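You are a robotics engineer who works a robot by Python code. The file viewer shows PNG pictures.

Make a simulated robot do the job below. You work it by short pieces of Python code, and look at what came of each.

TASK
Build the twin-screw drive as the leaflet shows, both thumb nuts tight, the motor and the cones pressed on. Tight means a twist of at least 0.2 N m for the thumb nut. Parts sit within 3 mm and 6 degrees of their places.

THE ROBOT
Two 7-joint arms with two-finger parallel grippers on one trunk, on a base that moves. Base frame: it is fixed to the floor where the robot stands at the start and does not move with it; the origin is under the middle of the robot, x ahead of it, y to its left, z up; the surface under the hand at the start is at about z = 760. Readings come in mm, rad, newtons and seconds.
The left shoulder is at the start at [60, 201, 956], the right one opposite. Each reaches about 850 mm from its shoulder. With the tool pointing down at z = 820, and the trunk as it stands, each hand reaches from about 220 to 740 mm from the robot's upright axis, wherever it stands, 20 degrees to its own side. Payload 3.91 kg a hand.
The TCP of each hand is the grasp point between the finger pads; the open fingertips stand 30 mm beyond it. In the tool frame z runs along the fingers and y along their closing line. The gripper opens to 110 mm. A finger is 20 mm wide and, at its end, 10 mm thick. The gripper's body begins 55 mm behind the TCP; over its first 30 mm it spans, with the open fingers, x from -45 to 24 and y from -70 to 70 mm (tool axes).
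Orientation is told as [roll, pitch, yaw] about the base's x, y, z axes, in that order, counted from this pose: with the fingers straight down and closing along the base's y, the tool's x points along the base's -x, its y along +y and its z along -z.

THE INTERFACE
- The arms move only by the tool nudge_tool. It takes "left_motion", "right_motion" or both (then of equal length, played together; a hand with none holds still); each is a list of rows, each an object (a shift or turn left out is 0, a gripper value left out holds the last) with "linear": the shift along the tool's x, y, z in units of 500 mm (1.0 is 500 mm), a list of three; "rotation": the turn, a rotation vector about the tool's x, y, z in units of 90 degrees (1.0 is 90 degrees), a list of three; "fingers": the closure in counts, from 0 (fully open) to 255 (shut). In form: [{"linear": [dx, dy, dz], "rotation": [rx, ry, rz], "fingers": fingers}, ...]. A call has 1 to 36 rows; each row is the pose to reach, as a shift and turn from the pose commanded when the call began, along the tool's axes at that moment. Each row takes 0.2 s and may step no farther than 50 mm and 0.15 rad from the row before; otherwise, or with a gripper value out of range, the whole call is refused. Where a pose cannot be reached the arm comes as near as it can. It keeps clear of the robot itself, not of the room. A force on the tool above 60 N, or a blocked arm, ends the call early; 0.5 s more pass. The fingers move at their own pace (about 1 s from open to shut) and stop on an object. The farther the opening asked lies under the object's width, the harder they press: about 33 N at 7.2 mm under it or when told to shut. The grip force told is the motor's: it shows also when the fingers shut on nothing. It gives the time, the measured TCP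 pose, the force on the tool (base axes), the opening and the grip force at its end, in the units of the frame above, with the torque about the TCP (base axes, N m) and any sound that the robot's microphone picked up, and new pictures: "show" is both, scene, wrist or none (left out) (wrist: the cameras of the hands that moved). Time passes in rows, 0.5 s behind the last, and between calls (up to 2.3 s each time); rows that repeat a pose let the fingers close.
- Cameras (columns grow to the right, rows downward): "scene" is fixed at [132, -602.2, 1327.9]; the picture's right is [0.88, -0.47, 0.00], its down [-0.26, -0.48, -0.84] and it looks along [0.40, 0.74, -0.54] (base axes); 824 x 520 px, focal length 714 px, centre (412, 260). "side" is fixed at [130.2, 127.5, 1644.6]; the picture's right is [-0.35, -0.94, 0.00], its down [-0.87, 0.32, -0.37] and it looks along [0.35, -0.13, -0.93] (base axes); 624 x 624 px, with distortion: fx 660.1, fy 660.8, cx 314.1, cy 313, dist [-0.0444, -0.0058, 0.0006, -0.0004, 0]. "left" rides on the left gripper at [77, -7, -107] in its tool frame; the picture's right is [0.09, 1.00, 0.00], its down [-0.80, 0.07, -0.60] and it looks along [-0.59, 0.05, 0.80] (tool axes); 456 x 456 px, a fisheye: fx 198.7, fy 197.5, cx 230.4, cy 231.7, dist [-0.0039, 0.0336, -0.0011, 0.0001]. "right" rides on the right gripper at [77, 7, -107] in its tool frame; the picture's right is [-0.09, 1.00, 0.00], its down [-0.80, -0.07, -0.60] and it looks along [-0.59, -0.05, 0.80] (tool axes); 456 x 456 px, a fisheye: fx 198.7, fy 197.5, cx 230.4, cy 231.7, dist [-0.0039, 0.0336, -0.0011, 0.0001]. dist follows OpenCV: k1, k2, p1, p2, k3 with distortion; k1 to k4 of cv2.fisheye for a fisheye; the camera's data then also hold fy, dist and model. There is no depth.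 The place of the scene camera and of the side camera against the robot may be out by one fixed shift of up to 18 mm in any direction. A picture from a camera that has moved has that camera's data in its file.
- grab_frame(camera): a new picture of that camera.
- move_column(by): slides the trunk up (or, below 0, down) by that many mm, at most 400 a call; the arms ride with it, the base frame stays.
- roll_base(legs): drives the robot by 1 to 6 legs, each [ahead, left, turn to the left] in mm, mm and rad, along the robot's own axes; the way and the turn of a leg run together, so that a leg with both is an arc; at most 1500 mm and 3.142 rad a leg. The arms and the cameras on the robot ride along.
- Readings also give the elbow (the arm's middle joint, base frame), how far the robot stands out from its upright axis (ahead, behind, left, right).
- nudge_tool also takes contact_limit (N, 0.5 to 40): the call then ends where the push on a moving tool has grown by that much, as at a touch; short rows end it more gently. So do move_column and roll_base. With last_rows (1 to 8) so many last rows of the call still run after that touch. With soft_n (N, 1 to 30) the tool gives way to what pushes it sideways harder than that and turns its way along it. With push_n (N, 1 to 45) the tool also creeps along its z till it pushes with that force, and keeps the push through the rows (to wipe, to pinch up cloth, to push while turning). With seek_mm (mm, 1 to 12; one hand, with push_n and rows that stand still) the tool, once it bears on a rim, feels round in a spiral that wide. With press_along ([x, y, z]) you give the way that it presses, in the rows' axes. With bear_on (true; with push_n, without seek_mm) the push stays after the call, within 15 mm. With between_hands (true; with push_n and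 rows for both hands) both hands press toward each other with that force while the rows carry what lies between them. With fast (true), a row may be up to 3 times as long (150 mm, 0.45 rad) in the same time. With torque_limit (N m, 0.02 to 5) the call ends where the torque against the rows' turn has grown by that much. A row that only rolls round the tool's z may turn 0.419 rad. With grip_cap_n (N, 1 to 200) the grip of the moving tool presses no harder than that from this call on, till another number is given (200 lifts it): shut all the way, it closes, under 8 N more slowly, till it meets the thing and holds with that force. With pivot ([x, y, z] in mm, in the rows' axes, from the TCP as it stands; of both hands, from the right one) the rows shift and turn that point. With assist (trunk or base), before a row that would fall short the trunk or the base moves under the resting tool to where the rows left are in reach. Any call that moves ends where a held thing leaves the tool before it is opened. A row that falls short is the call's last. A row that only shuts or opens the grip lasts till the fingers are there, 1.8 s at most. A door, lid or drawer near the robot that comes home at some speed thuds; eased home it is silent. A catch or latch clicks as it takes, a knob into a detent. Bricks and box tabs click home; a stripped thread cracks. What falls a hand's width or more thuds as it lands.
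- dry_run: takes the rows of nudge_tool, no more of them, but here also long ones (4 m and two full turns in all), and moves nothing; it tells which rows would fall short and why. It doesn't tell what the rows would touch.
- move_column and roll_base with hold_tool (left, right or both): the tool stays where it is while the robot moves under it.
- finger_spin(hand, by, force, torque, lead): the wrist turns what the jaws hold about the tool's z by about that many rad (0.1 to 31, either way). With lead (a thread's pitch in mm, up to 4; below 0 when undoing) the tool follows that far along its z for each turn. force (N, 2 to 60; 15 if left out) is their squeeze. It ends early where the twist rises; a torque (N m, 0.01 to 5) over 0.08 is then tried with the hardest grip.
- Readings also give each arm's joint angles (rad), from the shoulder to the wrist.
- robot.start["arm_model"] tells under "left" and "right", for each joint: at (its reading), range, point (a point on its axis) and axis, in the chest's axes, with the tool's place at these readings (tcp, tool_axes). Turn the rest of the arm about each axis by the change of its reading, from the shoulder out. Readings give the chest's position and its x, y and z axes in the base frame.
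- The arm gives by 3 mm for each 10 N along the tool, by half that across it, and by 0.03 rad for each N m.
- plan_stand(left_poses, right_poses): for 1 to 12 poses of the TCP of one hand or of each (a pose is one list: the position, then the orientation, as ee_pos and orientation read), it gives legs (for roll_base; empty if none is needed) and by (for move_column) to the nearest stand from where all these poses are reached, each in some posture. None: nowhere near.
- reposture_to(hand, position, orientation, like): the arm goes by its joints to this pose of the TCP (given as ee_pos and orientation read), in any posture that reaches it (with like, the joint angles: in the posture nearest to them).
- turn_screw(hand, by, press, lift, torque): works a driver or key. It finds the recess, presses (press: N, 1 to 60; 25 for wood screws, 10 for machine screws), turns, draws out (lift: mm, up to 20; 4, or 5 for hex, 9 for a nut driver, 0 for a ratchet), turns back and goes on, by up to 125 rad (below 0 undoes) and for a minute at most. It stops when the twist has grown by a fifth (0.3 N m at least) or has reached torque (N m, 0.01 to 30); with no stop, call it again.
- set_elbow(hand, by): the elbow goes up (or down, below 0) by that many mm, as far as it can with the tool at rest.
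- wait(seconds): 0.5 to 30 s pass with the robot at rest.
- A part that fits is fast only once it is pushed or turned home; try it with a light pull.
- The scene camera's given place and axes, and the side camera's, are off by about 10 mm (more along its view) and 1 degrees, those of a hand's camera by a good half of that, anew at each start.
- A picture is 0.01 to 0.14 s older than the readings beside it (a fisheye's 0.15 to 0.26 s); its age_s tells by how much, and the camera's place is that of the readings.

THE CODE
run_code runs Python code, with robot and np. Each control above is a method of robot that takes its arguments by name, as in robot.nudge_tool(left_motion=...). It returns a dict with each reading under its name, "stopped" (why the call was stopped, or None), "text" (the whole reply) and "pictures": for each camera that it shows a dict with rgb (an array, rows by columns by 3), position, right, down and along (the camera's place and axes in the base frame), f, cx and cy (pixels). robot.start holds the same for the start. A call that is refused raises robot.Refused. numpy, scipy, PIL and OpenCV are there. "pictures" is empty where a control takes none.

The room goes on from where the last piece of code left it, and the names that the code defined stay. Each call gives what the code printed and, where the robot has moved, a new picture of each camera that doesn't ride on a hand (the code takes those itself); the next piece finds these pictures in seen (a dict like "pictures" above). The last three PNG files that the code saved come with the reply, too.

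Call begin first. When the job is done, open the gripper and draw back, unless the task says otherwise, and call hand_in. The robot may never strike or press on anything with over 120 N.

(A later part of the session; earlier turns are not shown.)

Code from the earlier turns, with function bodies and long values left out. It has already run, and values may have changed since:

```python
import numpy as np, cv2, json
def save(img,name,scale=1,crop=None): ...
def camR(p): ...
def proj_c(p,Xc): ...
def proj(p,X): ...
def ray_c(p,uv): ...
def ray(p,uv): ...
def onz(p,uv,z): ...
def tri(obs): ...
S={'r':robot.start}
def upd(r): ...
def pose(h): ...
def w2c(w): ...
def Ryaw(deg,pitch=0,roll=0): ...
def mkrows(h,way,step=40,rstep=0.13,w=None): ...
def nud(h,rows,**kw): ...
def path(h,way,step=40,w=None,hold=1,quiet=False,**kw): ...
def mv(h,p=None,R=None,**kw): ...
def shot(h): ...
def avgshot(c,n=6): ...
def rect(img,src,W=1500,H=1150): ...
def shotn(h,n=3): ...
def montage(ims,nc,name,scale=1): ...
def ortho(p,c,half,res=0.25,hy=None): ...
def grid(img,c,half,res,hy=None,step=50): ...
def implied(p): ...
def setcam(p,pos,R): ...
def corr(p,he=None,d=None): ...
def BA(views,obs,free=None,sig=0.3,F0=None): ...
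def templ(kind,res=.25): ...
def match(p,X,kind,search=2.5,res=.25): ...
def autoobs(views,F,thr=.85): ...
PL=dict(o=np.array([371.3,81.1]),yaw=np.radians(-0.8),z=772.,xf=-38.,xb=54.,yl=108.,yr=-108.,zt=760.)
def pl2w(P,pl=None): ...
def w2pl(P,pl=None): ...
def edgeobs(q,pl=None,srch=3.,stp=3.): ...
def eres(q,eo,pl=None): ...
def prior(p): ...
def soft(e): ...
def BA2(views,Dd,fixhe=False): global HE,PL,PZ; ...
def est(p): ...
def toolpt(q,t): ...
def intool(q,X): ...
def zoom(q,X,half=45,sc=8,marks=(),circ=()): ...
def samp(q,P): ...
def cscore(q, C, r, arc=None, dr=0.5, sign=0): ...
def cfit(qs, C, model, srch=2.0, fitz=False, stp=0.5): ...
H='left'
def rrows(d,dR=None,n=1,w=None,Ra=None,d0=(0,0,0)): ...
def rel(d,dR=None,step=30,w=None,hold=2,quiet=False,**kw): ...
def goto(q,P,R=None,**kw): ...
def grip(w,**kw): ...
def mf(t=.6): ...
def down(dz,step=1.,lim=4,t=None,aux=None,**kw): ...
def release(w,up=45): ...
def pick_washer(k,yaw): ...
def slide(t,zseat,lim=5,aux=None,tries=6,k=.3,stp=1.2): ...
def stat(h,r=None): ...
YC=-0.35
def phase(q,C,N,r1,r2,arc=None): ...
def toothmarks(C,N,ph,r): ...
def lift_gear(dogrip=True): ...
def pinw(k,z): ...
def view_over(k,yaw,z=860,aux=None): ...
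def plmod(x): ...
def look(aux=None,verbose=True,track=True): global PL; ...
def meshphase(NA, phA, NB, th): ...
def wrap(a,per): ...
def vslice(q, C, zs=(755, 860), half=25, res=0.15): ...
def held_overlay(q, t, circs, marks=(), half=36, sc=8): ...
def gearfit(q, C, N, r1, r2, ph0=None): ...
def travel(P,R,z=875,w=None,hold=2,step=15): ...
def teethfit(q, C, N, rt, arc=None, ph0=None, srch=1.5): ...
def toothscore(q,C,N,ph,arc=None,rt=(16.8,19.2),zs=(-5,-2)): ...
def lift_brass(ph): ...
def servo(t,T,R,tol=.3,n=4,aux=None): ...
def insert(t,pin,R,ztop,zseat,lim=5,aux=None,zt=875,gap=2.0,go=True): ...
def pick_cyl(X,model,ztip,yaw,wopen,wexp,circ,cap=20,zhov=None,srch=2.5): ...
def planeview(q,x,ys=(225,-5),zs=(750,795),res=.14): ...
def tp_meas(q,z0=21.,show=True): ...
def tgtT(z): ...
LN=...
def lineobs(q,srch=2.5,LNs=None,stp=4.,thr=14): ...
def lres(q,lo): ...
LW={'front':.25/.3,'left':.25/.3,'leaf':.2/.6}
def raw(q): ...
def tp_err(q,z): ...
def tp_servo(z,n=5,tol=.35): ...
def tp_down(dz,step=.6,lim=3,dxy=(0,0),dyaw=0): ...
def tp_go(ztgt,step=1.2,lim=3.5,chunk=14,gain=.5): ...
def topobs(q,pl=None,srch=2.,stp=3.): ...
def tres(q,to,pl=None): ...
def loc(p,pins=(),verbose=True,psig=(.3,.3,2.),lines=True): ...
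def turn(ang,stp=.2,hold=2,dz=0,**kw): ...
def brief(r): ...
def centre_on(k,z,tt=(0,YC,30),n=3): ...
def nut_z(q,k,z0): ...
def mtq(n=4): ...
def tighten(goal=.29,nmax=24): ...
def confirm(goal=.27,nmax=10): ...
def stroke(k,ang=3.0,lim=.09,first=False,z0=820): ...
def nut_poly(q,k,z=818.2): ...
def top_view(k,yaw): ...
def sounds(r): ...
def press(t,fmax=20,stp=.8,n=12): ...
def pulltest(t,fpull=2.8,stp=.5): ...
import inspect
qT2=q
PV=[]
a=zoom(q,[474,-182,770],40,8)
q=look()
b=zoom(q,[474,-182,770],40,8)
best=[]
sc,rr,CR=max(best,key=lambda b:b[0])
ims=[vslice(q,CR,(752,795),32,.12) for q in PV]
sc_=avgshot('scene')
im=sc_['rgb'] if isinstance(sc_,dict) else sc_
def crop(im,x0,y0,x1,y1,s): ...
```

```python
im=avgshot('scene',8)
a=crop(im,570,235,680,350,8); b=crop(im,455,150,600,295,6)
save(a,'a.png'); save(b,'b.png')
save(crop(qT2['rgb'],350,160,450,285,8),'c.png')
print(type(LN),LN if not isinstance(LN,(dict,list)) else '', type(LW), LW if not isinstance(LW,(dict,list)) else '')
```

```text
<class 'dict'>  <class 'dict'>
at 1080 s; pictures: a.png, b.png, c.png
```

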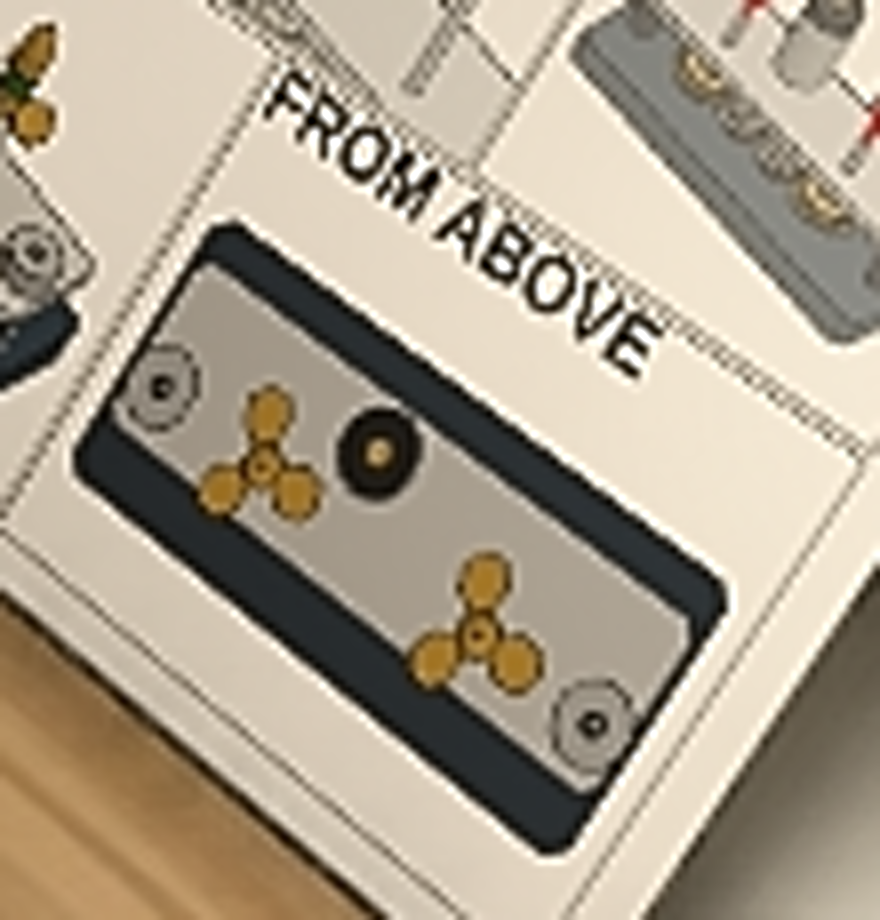

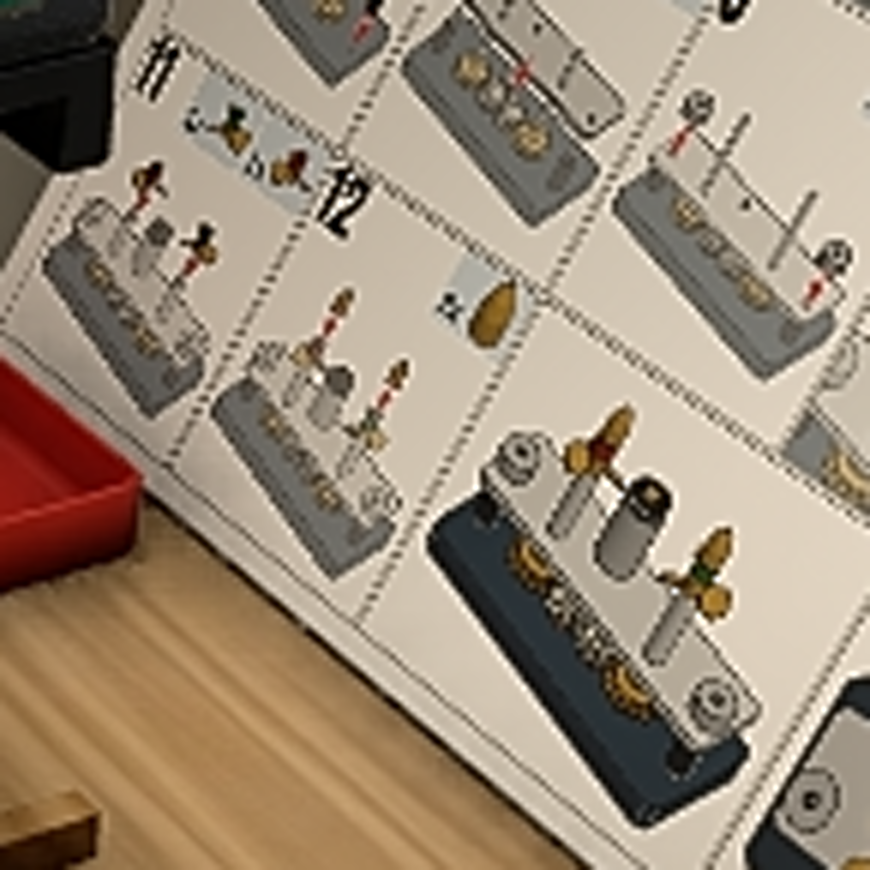

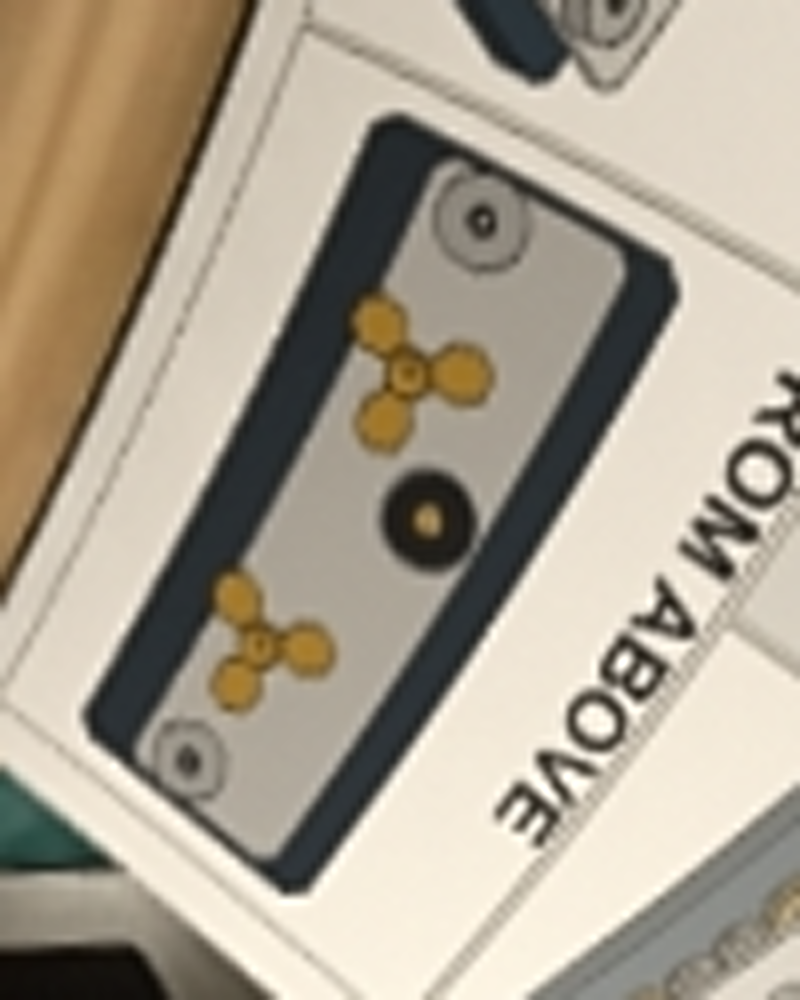

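```python
PM=[(0,7.0,(180,100),0),(0,3.5,None,0)]
def ovp(q,X,sc=10): return zoom(q,X,30,sc,[X],[(X,7.0),(X,3.5),(X-[0,0,17.5],7,(0,255,255))])
XR=np.array([473.5,-183.7,777.3]); R=Ryaw(-28)
travel([XR[0],XR[1],XR[2]+45],R,z=900,w=28)
q=look(); X1,sc=cfit(q,XR,PM,srch=2); print(X1,sc); a=ovp(q,X1)
r=goto(q,X1*[1,1,0]+[0,0,803.5]-R@[0,YC,0],R,step=6,contact_limit=2)
q=look(); X2,sc=cfit(q,X1,PM,srch=1.5); print(X2,intool(q,X2),sc); b=ovp(q,X2)
montage([a,b],2,'b.png')
```

```text
l 1083.2 [471.9, -185.0, 822.0] [0.003, -0.001, -0.489] F [-0.7, 0.1, -0.1] T [0.01, 0.01, 0.01] w 28.5 gf 0.0 
loc tcp [ 472.8  -184.45  822.24] rpy mrad [   3.37   -1.69 -490.78] dplate [0. 0. 0.] sd [0.89 0.79 0.55] {'leaf': 25} rms 0.00 0.00
[ 471.26 -185.85  777.3 ] 1.718916972478231
l 1084.6 [470.2, -186.1, 804.4] [0.003, -0.001, -0.489] F [-0.8, 0.2, -0.3] T [-0.01, -0.01, 0.03] w 28.5 gf 0.0 
loc tcp [ 471.18 -185.84  804.44] rpy mrad [   2.73   -1.12 -489.43] dplate [0. 0. 0.] sd [0.9  0.79 0.55] {'leaf': 12} rms 0.00 0.00
[ 470.47 -186.1   777.3 ] [ 0.54 -0.64 27.14] 1.6614223321278891
at 1085 s; pictures: scene, side, b.png
```

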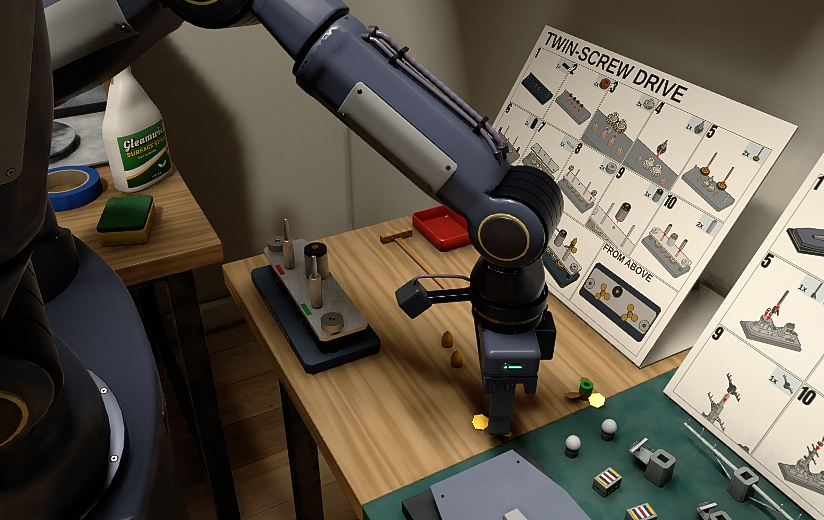

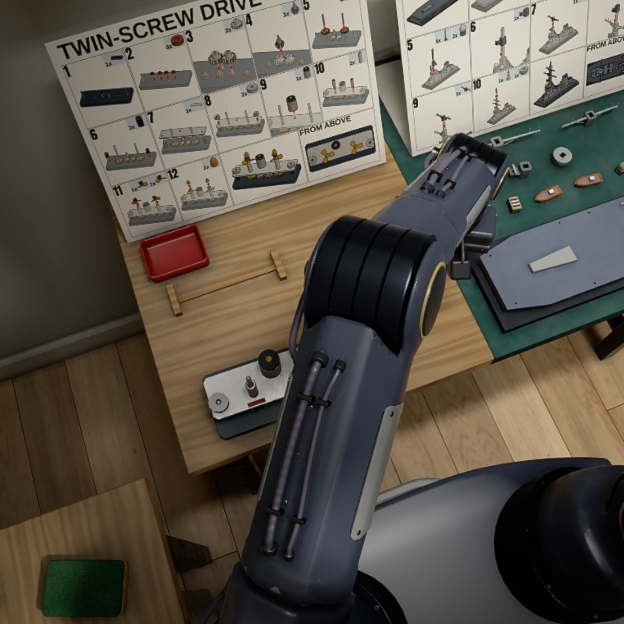

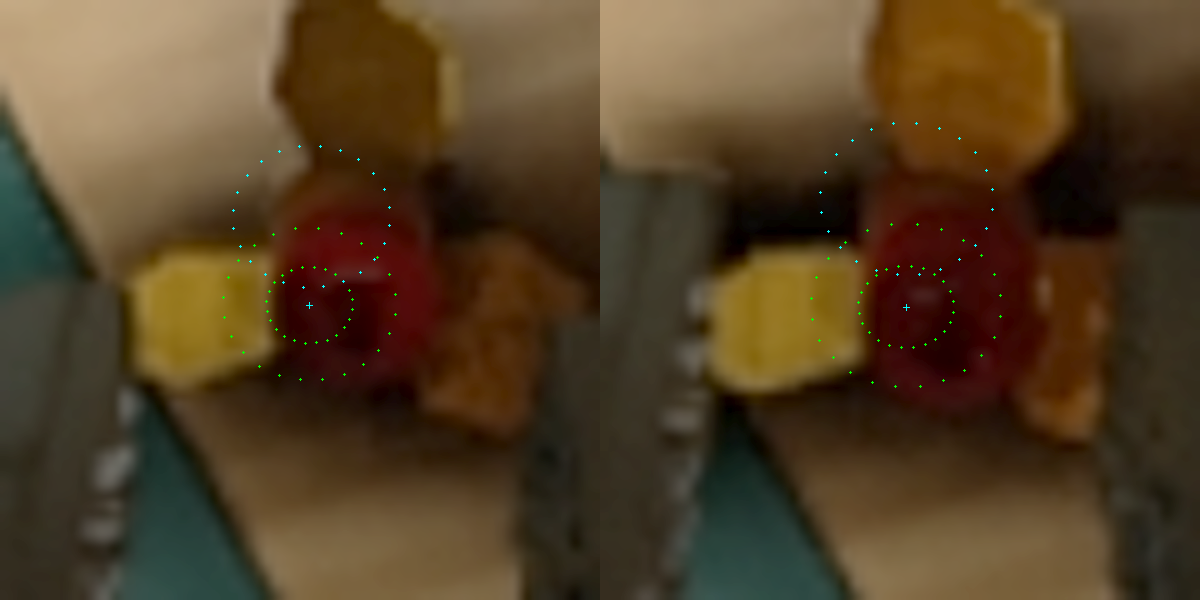

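```python
def hueq(q,col):
    q2={k:v for k,v in q.items() if k not in ('f32','sm','blur')}; a=cv2.GaussianBlur(q['rgb'].astype(np.float32),(0,0),.6)+2
    if col=='r': m=np.clip(((a[...,0]-a[...,1]*1.0)/(a[...,0]+a[...,1])-.1)*1.6,0,1)*np.clip((a[...,2]/a[...,1]-.3)/.5,0,1)
    else: m=np.clip((a[...,1]-a[...,0])/(a[...,0]+a[...,1])*1.5+.3,0,1)
    q2['rgb']=np.repeat((m*255).astype(np.uint8)[...,None],3,2); return q2
print([k for k in q])
qh=hueq(q,'r')
X2,sc=cfit(qh,[473,-184,777.3],[(0,7,(180,100),-1),(-7.5,7,(0,90),-1)],srch=2.5); print(X2,intool(q,X2),sc)
montage([ovp(qh,X2),ovp(q,X2)],2,'b.png')
```

```text
['position', 'right', 'down', 'along', 'f', 'cx', 'cy', 'fy', 'dist', 'model', 'age_s', 'rgb', 'tp', 'tR', 'hand', 'ip', 'iR', 'd', 'pl', 'dpl', 'raw', 'sd', '_f']
[ 472.18 -185.29  777.3 ] [-0.59  0.88 27.15] 0.19766444961229962
at 1085 s; pictures: b.png
```

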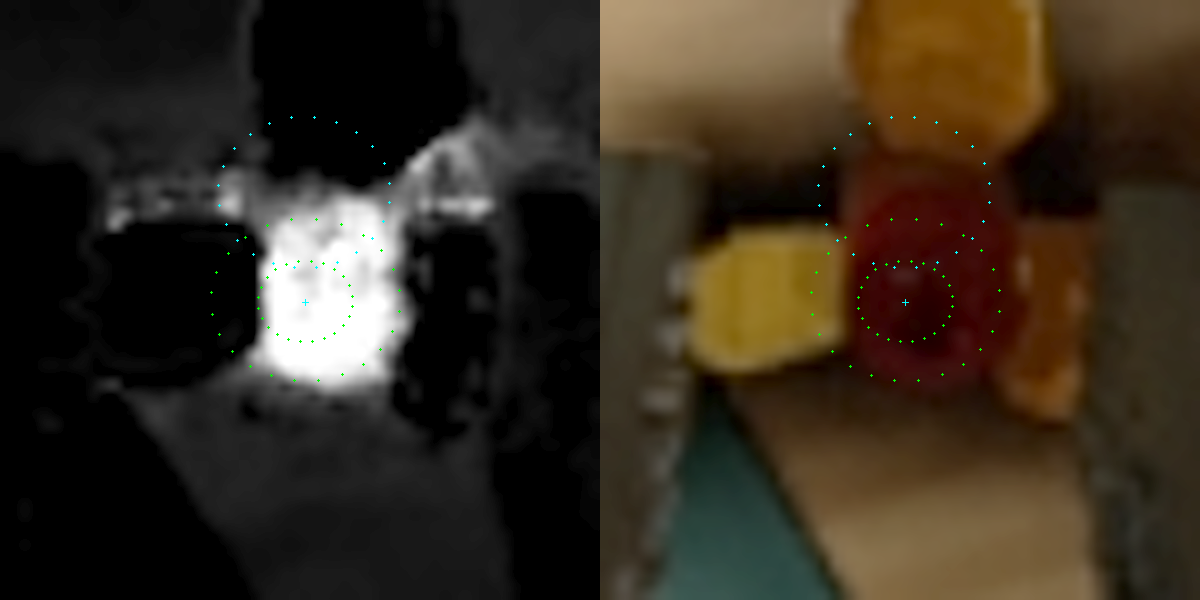

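```python
def hueq(q,col):
    q2={k:v for k,v in q.items() if k!='_f'}; a=cv2.GaussianBlur(q['rgb'].astype(np.float32),(0,0),.5)+2
    if col=='r': m=np.clip((a[...,0]-1.6*a[...,1])/(a[...,0]+12)*1.6,0,1)*np.clip((a[...,2]/a[...,1]-.15)/.4,0,1)
    else: m=np.clip((a[...,1]-a[...,0])/(a[...,0]+a[...,1]+8)*1.8+.2,0,1)
    q2['rgb']=np.repeat((m*255).astype(np.uint8)[...,None],3,2); return q2
HM=[(0,6.8,(180,100),-1),(-7.,6.8,(0,90),-1)]
qh=hueq(q,'r')
X2,sc=cfit(qh,[473,-184,777.3],HM,srch=2.5); t=intool(q,X2); print(X2,t,sc)
ims=[ovp(qh,X2,8),ovp(q,X2,8)]
assert np.hypot(t[0]+1.4,t[1]-2.9)<1.3
rel(q['iR']@[t[0],t[1]-YC,0],hold=2,quiet=True)
q=look(); r=rel([0,0,801.2-q['ip'][2]],step=1,contact_limit=2)
q=look(); qh=hueq(q,'r'); X2,sc=cfit(qh,X2,HM,srch=2); t=intool(q,X2); print(X2,t,sc)
montage(ims+[ovp(qh,X2,8),ovp(q,X2,8)],2,'b.png')
```

```text
[ 474.79 -183.09  777.3 ] [-1.87  4.05 27.16] 3.756117343902588
loc tcp [ 474.47 -183.16  803.79] rpy mrad [   2.57   -0.75 -489.41] dplate [0. 0. 0.] sd [0.9  0.79 0.55] {'leaf': 13} rms 0.00 0.00
l 1086.5 [475.4, -183.6, 802.4] [0.004, 0.001, -0.491] F [-0.2, -0.1, -0.4] T [0.04, -0.01, 0.02] w 28.5 gf 0.0 
loc tcp [ 475.59 -183.5   801.16] rpy mrad [   3.56    0.17 -489.1 ] dplate [0. 0. 0.] sd [0.9  0.79 0.56] {'leaf': 12} rms 0.00 0.00
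[ 474.93 -182.93  777.3 ] [ 0.84  0.11 23.86] 3.9667247136433916
at 1087 s; pictures: scene, side, b.png
```

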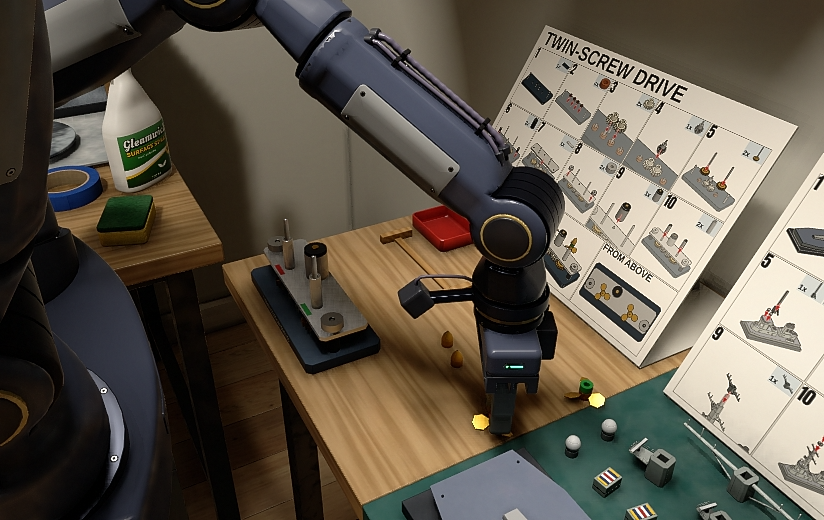

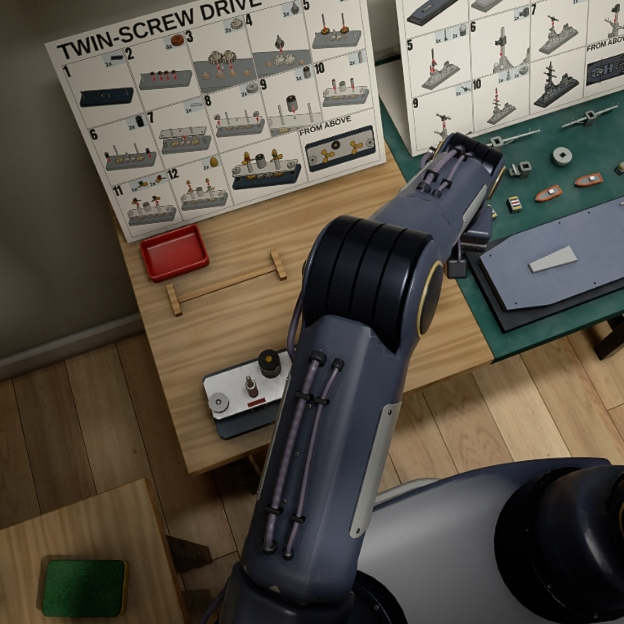

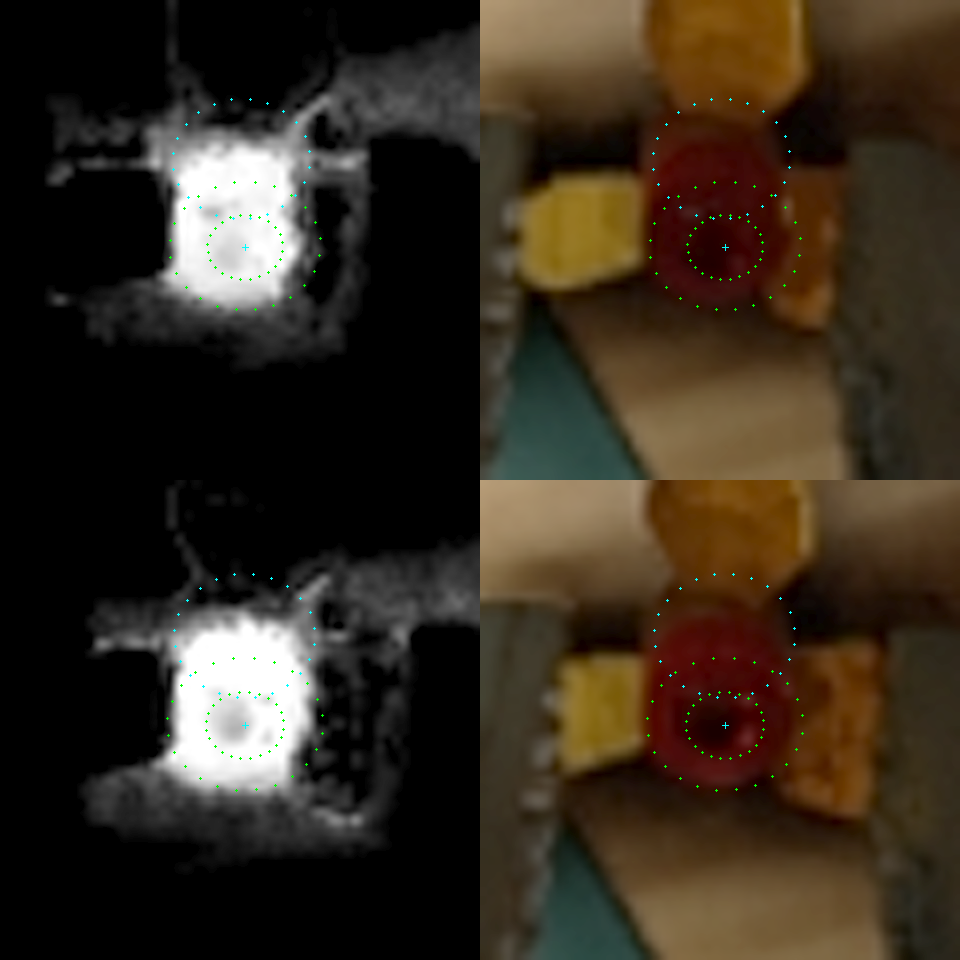

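```python
r=grip(0,grip_cap_n=20)
q=look(); zb=q['ip'][2]-759.8; print(zb); qg=q
a=zoom(q,toolpt(q,[0.9,YC,zb-17.5]),40,7)
assert abs(r['left_width']-13.3)<1.5
rel([0,0,12],step=6,hold=0,quiet=True); rel([0,0,45],hold=1)
q=est(shotn(H)); b=zoom(q,toolpt(q,[0.9,YC,zb-17.5]),40,7)
montage([a,b],2,'b.png')
```

```text
l 1087.9 [475.5, -183.1, 802.6] [-0.005, -0.003, -0.487] F [1.1, 0.0, 0.9] T [-0.02, 0.02, -0.03] w 12.9 gf 19.5 
loc tcp [ 475.69 -182.64  801.85] rpy mrad [  -5.43   -2.78 -488.22] dplate [0. 0. 0.] sd [0.9  0.79 0.56] {'leaf': 10} rms 0.00 0.00
42.047131115298384
l 1089.5 [474.8, -182.3, 856.9] [-0.005, -0.003, -0.487] F [0.2, 0.1, -1.1] T [0.02, 0.01, -0.03] w 12.9 gf 19.9
at 1090 s; pictures: scene, side, b.png
```

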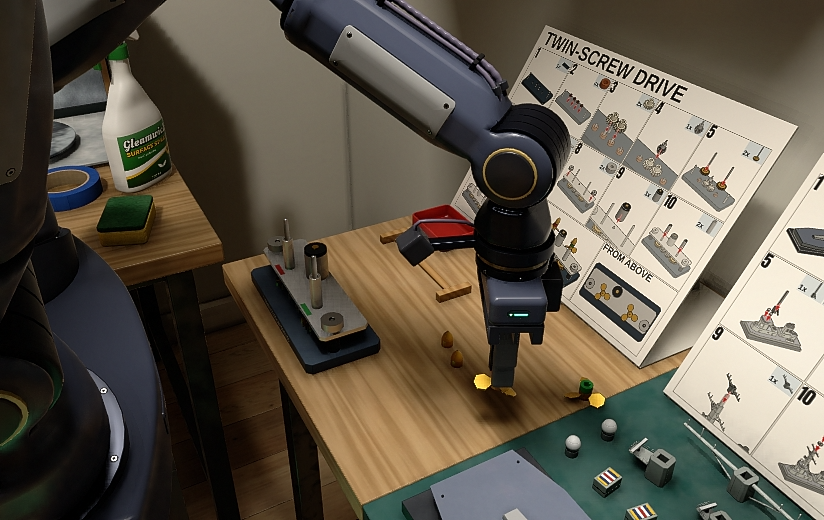

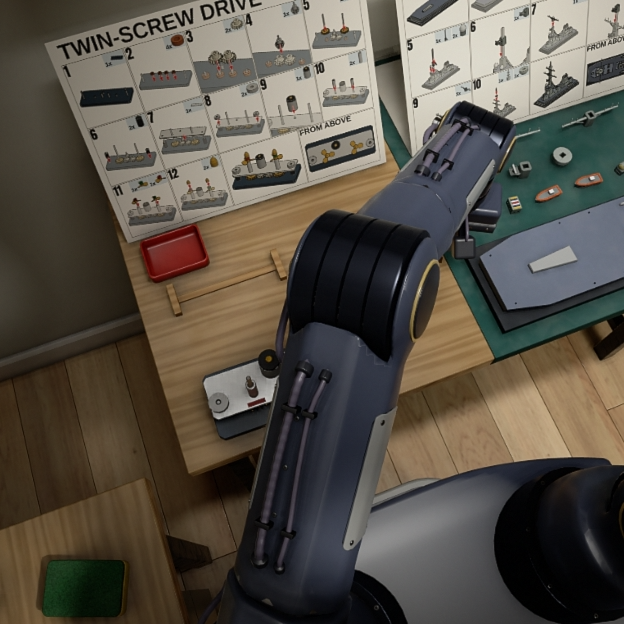

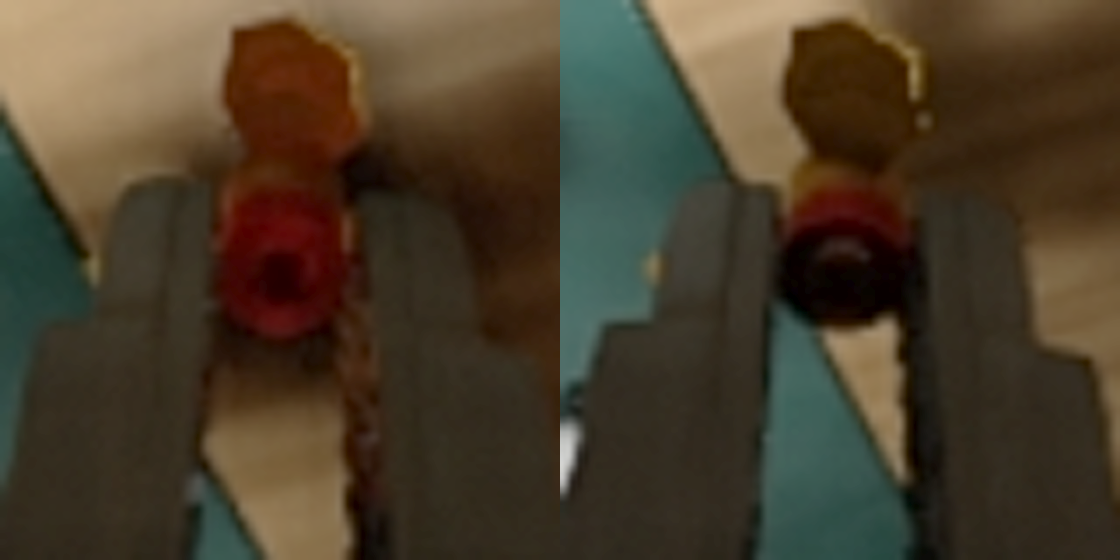

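```python
ql=q
def inhand(q,t0,model,srch=1.5):
    W,sc=cfit(q,toolpt(q,t0),model,srch=srch); return intool(q,W),W,sc
def ovq(q,W,sc=9): return zoom(q,W,30,sc,[W],[(W,6.75),(W,3.2),(W-[0,0,7],6.75,(0,255,255))])
t1,W,s1=inhand(ql,[0.9,YC,24.5],[(0,6.75,(180,55),1),(0,6.75,(0,55),0)]); a=ovq(ql,W); print(t1,s1)
t2,W,s2=inhand(qg,[0.9,YC,24.5],[(0,6.75,(180,55),0),(0,3.2,None,0)]); b=ovq(qg,W); print(t2,s2)
tR=np.array([1.0,YC,zb]); R=Ryaw(90)
travel(pinw('p1',873.7)+[0,0,10]-R@tR,R,z=950)
q=look(); t3,W,s3=inhand(q,[0.9,YC,24.5],[(0,6.75,(180,55),0),(0,3.2,None,0)]); c=ovq(q,W); print(t3,s3)
montage([a,b,c,zoom(q,W,30,9)],2,'b.png'); save(cv2.resize(q['rgb'],None,fx=2,fy=2),'a.png')
```

```text
[ 1.58 -0.35 24.5 ] 1.3407527208328247
[ 1.14  0.4  24.5 ] 1.437219262123108
l 1095.7 [372.2, 128.8, 925.5] [-0.004, 0.001, 1.573] F [-0.6, 0.8, -0.7] T [0.0, 0.02, 0.0] w 12.9 gf 19.3 
loc tcp [372.38 129.42 925.6 ] rpy mrad [  -3.71    0.69 1576.14] dplate [-0.2  -0.06 -1.06] sd [0.15 0.25 0.18] {'xf': 49, 'xb': 49, 'yr': 2, 'front': 65, 'left': 58, 'leaf': 18, 'tb': 8, 'tl': 1, 'tr': 8} rms 0.14 0.18
[ 1.48 -0.23 24.5 ] 2.2656433184941607
at 1096 s; pictures: scene, side, b.png, a.png
```

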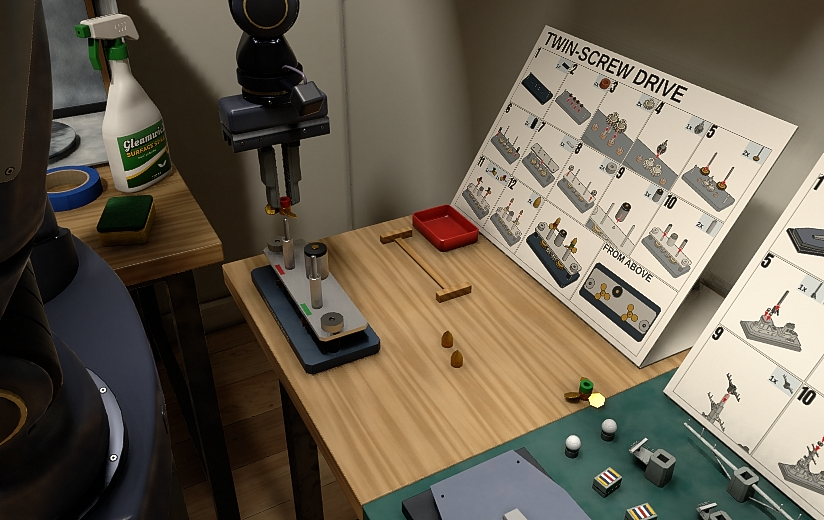

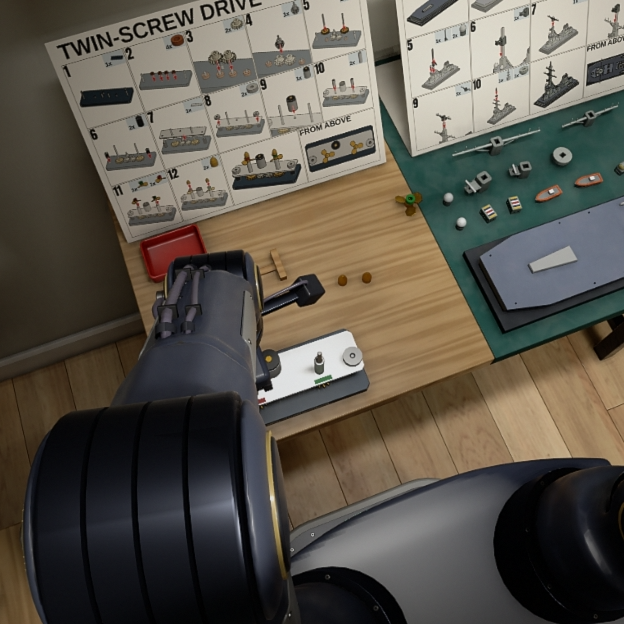

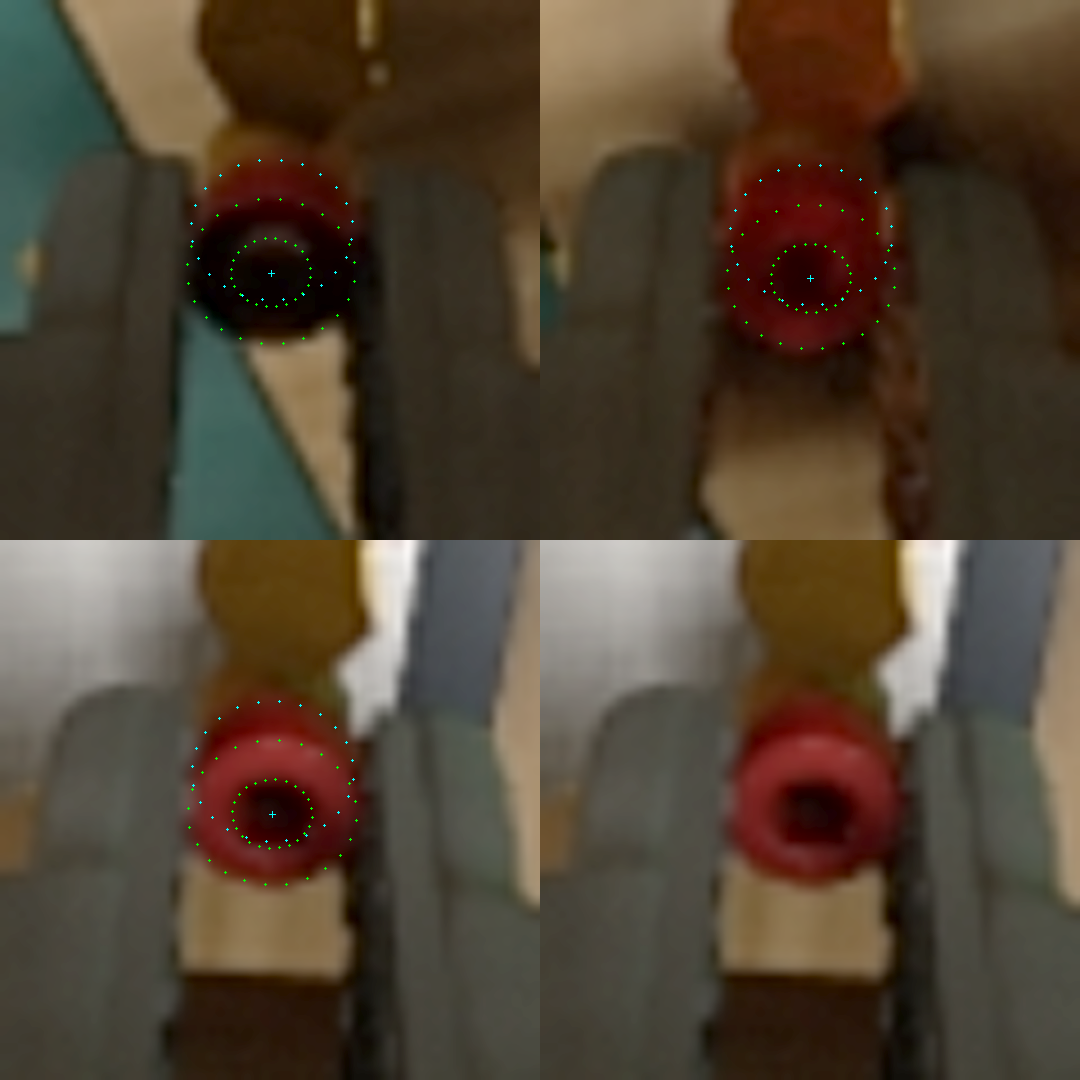

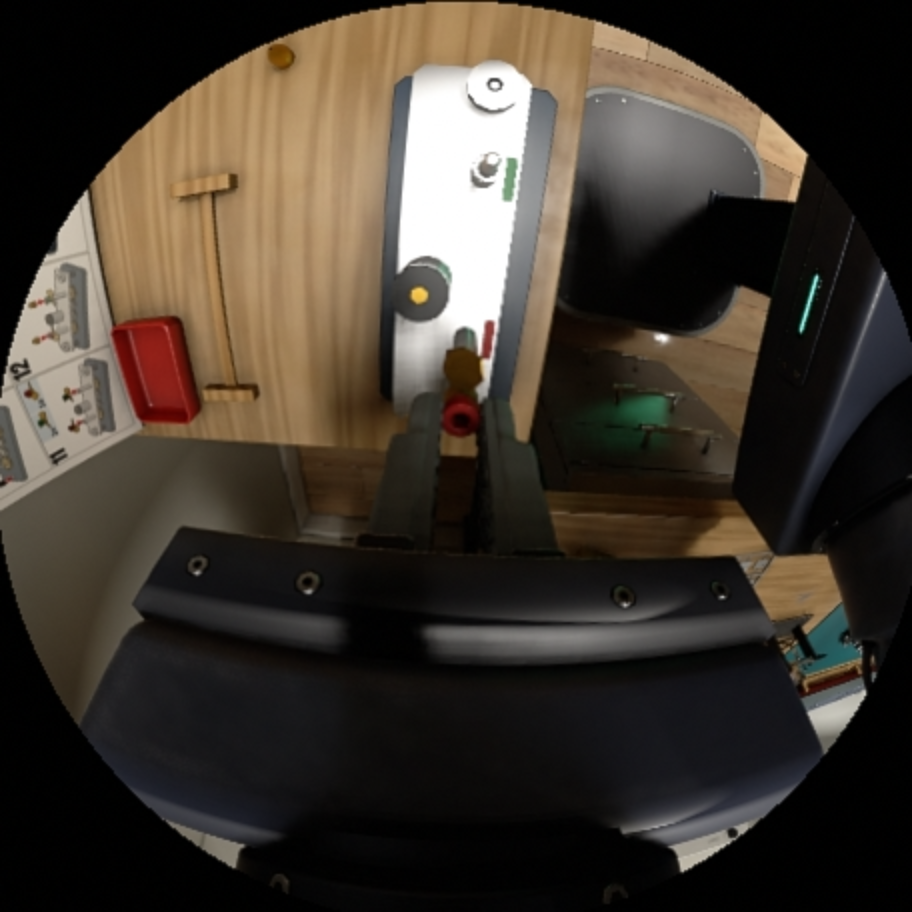

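```python
tR=np.array([1.7,YC,zb])
ok,q=insert(tR,'p1',Ryaw(89.5),873.7,846.8,lim=3.5,zt=950,gap=2.5,go=False)
print(ok); save(cv2.resize(q['rgb'],None,fx=2,fy=2),'a.png'); save(zoom(q,toolpt(q,tR),40,8),'b.png')
```

```text
servo err [-1.52 -0.39 -7.39] rot mrad [  0.57   3.84 -13.65] sd [0.15 0.25 0.18]
 servo err [0.54 0.9  0.13] rot mrad [-0.55  2.93  5.81] sd [0.14 0.28 0.18]
 servo err [ 0.18  0.3  -0.11] rot mrad [ 4.59 -1.01 -3.53] sd [0.14 0.28 0.18]
 ->tcp [370.64 128.72 910.79] F [ 0.2   0.   -0.44] T [-0.02, 0.01, 0.02] w 12.9 pt(plate) [ -0.42  45.64 868.75]
 .. [ -0.4   45.83 849.92] F [-0.2   0.14 -0.63] 
l 1107.0 [371.1, 129.3, 889.0] [0.001, 0.003, 1.564] F [-0.5, -0.1, -0.3] T [0.0, -0.01, 0.01] w 12.9 gf 19.0 stopped in row 7 (left hand): the force on the tool changed by as much as was asked
 .. [ -0.03  45.74 847.71] F [-0.07  0.05 -0.42] stopped
True
at 1108 s; pictures: scene, side, a.png, b.png
```

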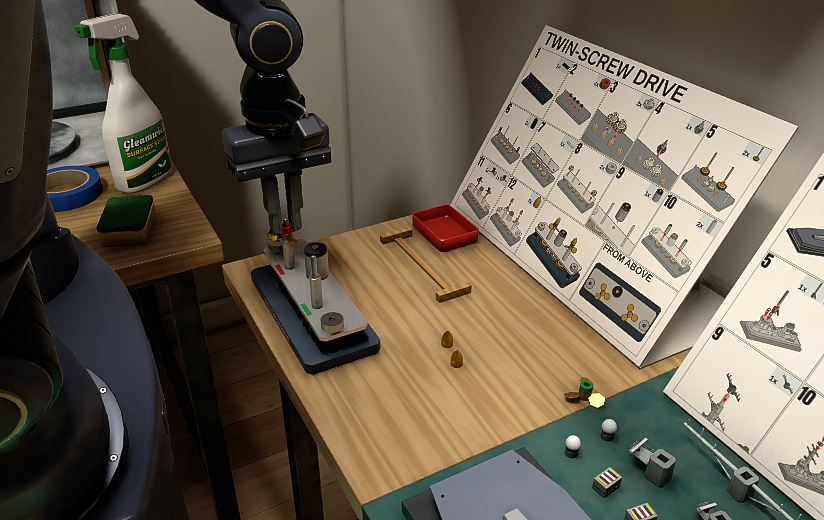

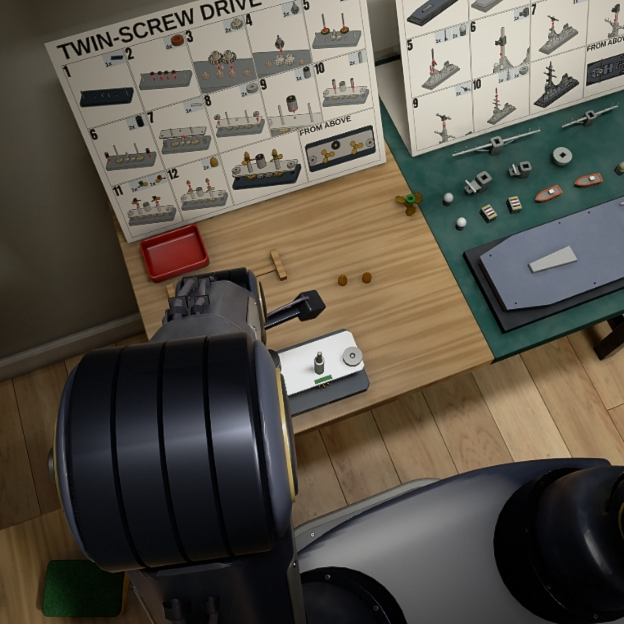

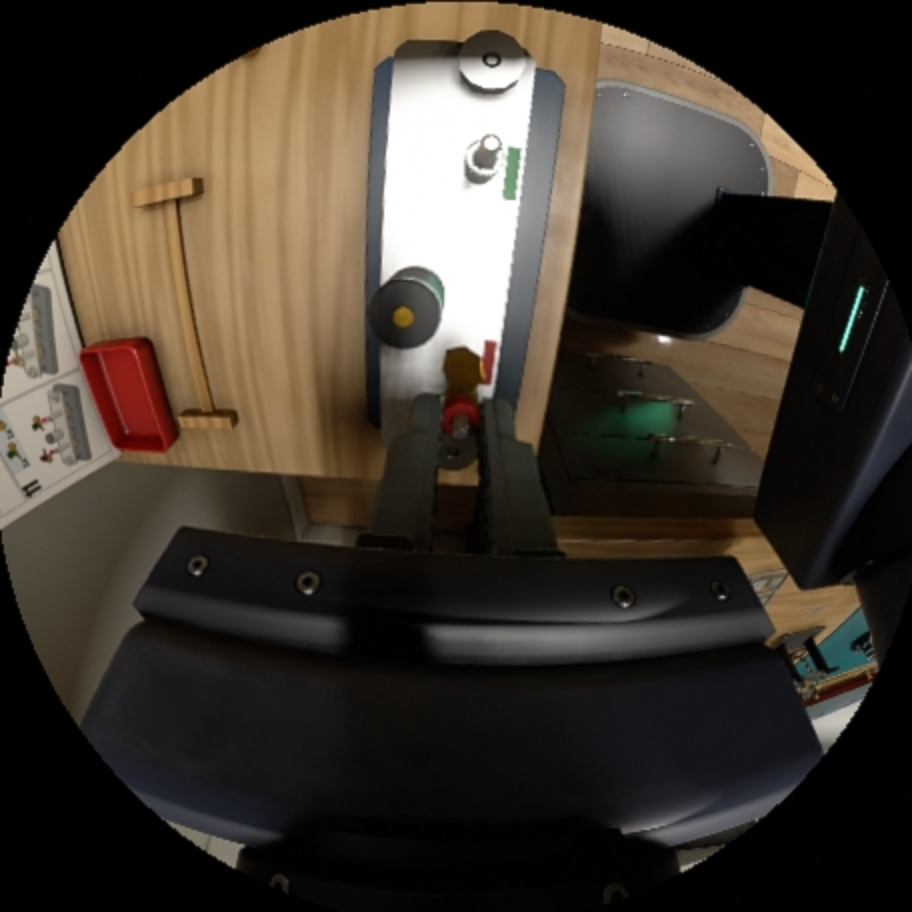

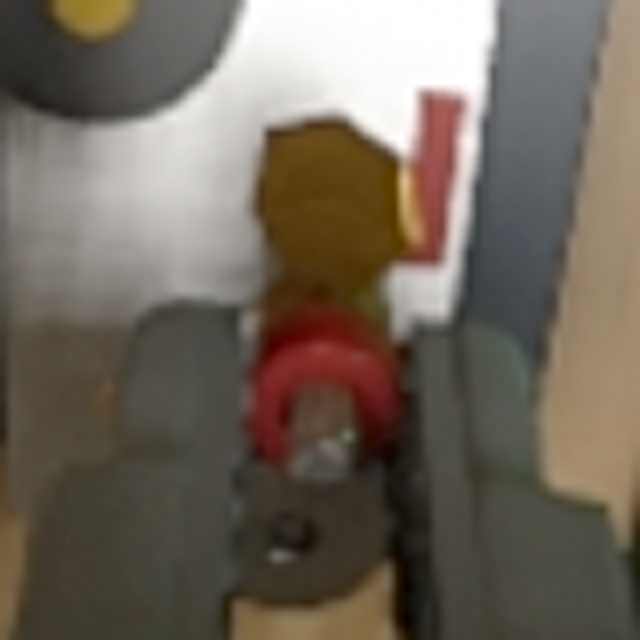

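```python
q=press(tR,fmax=3,stp=.5,n=5)
release(24,60)
q=look(); qR1=q
Cp=pinw('p1',851.8)
save(grid(ortho(q,Cp,32,.1),Cp,32,.1,step=10),'a.png'); print(Cp,PL)
```

```text
z 847.56 [-0.27 44.68] F [0.48 0.35 1.32] w 12.9 []
 z 847.33 [-0.04 44.98] F [0.43 0.73 3.06] w 12.9 []
l 1110.0 [369.5, 128.0, 887.7] [0.001, 0.003, 1.564] F [0.3, 0.0, 0.9] T [0.01, -0.01, -0.01] w 24.0 gf 0.0 
loc tcp [371.83 128.29 949.24] rpy mrad [   0.88    2.56 1560.37] dplate [ 0.06 -0.15 -0.58] sd [0.17 0.25 0.2 ] {'xf': 40, 'xb': 54, 'yl': 1, 'yr': 2, 'front': 61, 'left': 58, 'leaf': 23, 'tb': 11, 'tl': 3, 'tr': 6} rms 0.17 0.25
[371.61 127.04 851.8 ] {'o': array([370.8 ,  81.04]), 'yaw': np.float64(-0.017462505070537055), 'z': np.float64(775.7522336019264), 'xf': np.float64(-37.99669038773573), 'xb': np.float64(54.00295565520257), 'yl': np.float64(107.13977154400021), 'yr': np.float64(-107.01505204162515), 'zt': 760.0}
at 1112 s; pictures: scene, side, a.png
```

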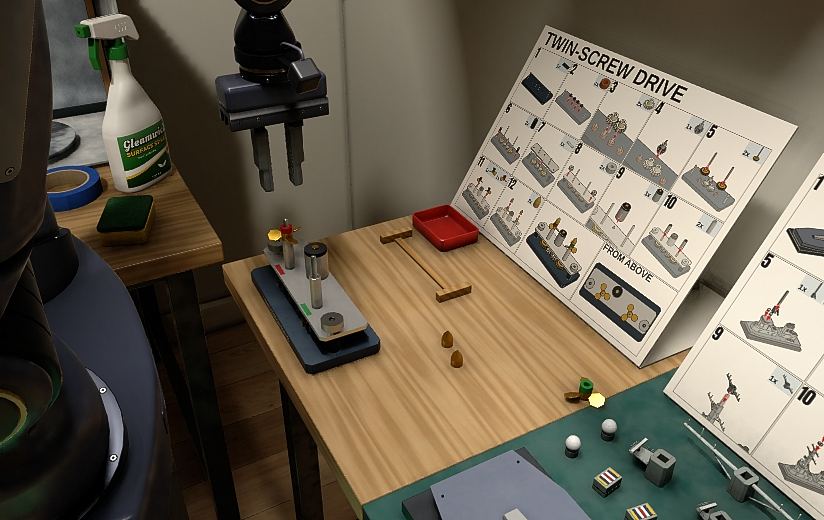

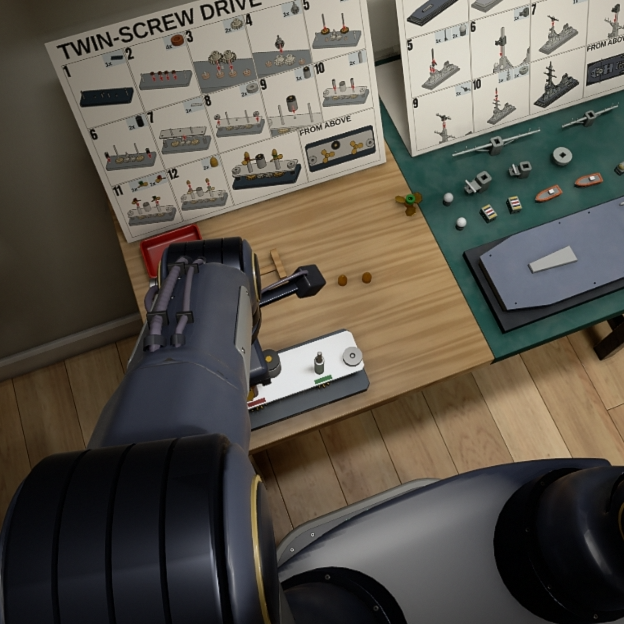

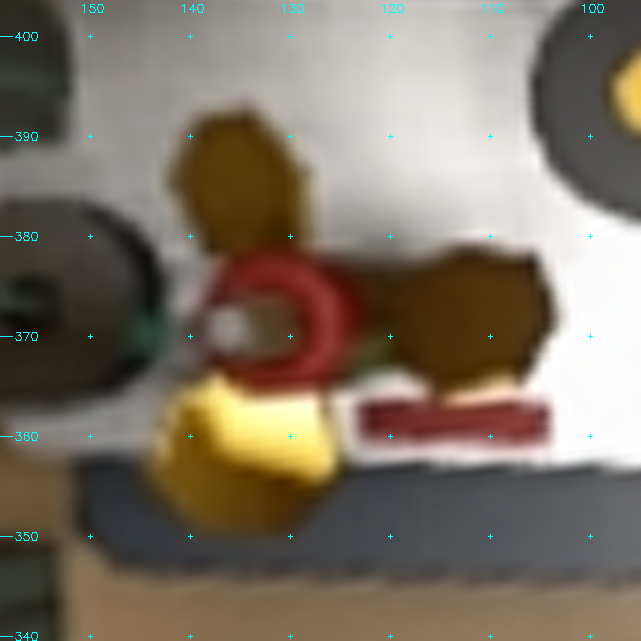

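```python
ims=[]
for q in PV[1:]+[qT2]:
    C=np.array([580,-190,777.3]); ims.append(grid(ortho(q,C,35,.15),C,35,.15,step=10))
montage(ims,2,'a.png')
print(S['r']['text'])
```

```text
time_s: 1112.0
left_ee_pos: [372.1, 128.8, 949.1]
left_orientation: [0.001, 0.003, 1.564]
left_contact_force: [0.2, 1.6, -0.2]
left_torque: [-0.01, 0.02, 0.0]
left_width: 24.0
left_finger_force: 0.0
left_joint angles: [-0.92, 0.48, -0.733, 2.059, -0.031, 0.796, 1.819]
left_elbow: [154.6, 190.1, 1373.8]
right_ee_pos: [437.8, -331.3, 1277.8]
right_orientation: [-0.001, 0.003, 0.002]
right_contact_force: [0.3, 0.3, 0.9]
right_torque: [-0.03, -0.01, 0.01]
right_width: 110.2
right_finger_force: 0.0
right_joint angles: [-0.026, 0.281, 0.08, 0.862, -0.41, 2.004, -0.068]
right_elbow: [155.7, -312.9, 1352.8]
left joints allow a turn about the tool's z of: [5.411, -2.269]
trunk travel left (down, up): [-492.0, 98.0]
robot x, y, heading: [2.2, -0.0, -0.001]
stands out: [484.0, 287.0, 298.0, 400.0]
chest position: [2.0, -1.1, 1048.0]
chest axes: [[1.0, 0.0, -0.0016], [0.0, 1.0, 0.0006], [0.0016, -0.0006, 1.0]]
at 1112 s; pictures: a.png
```

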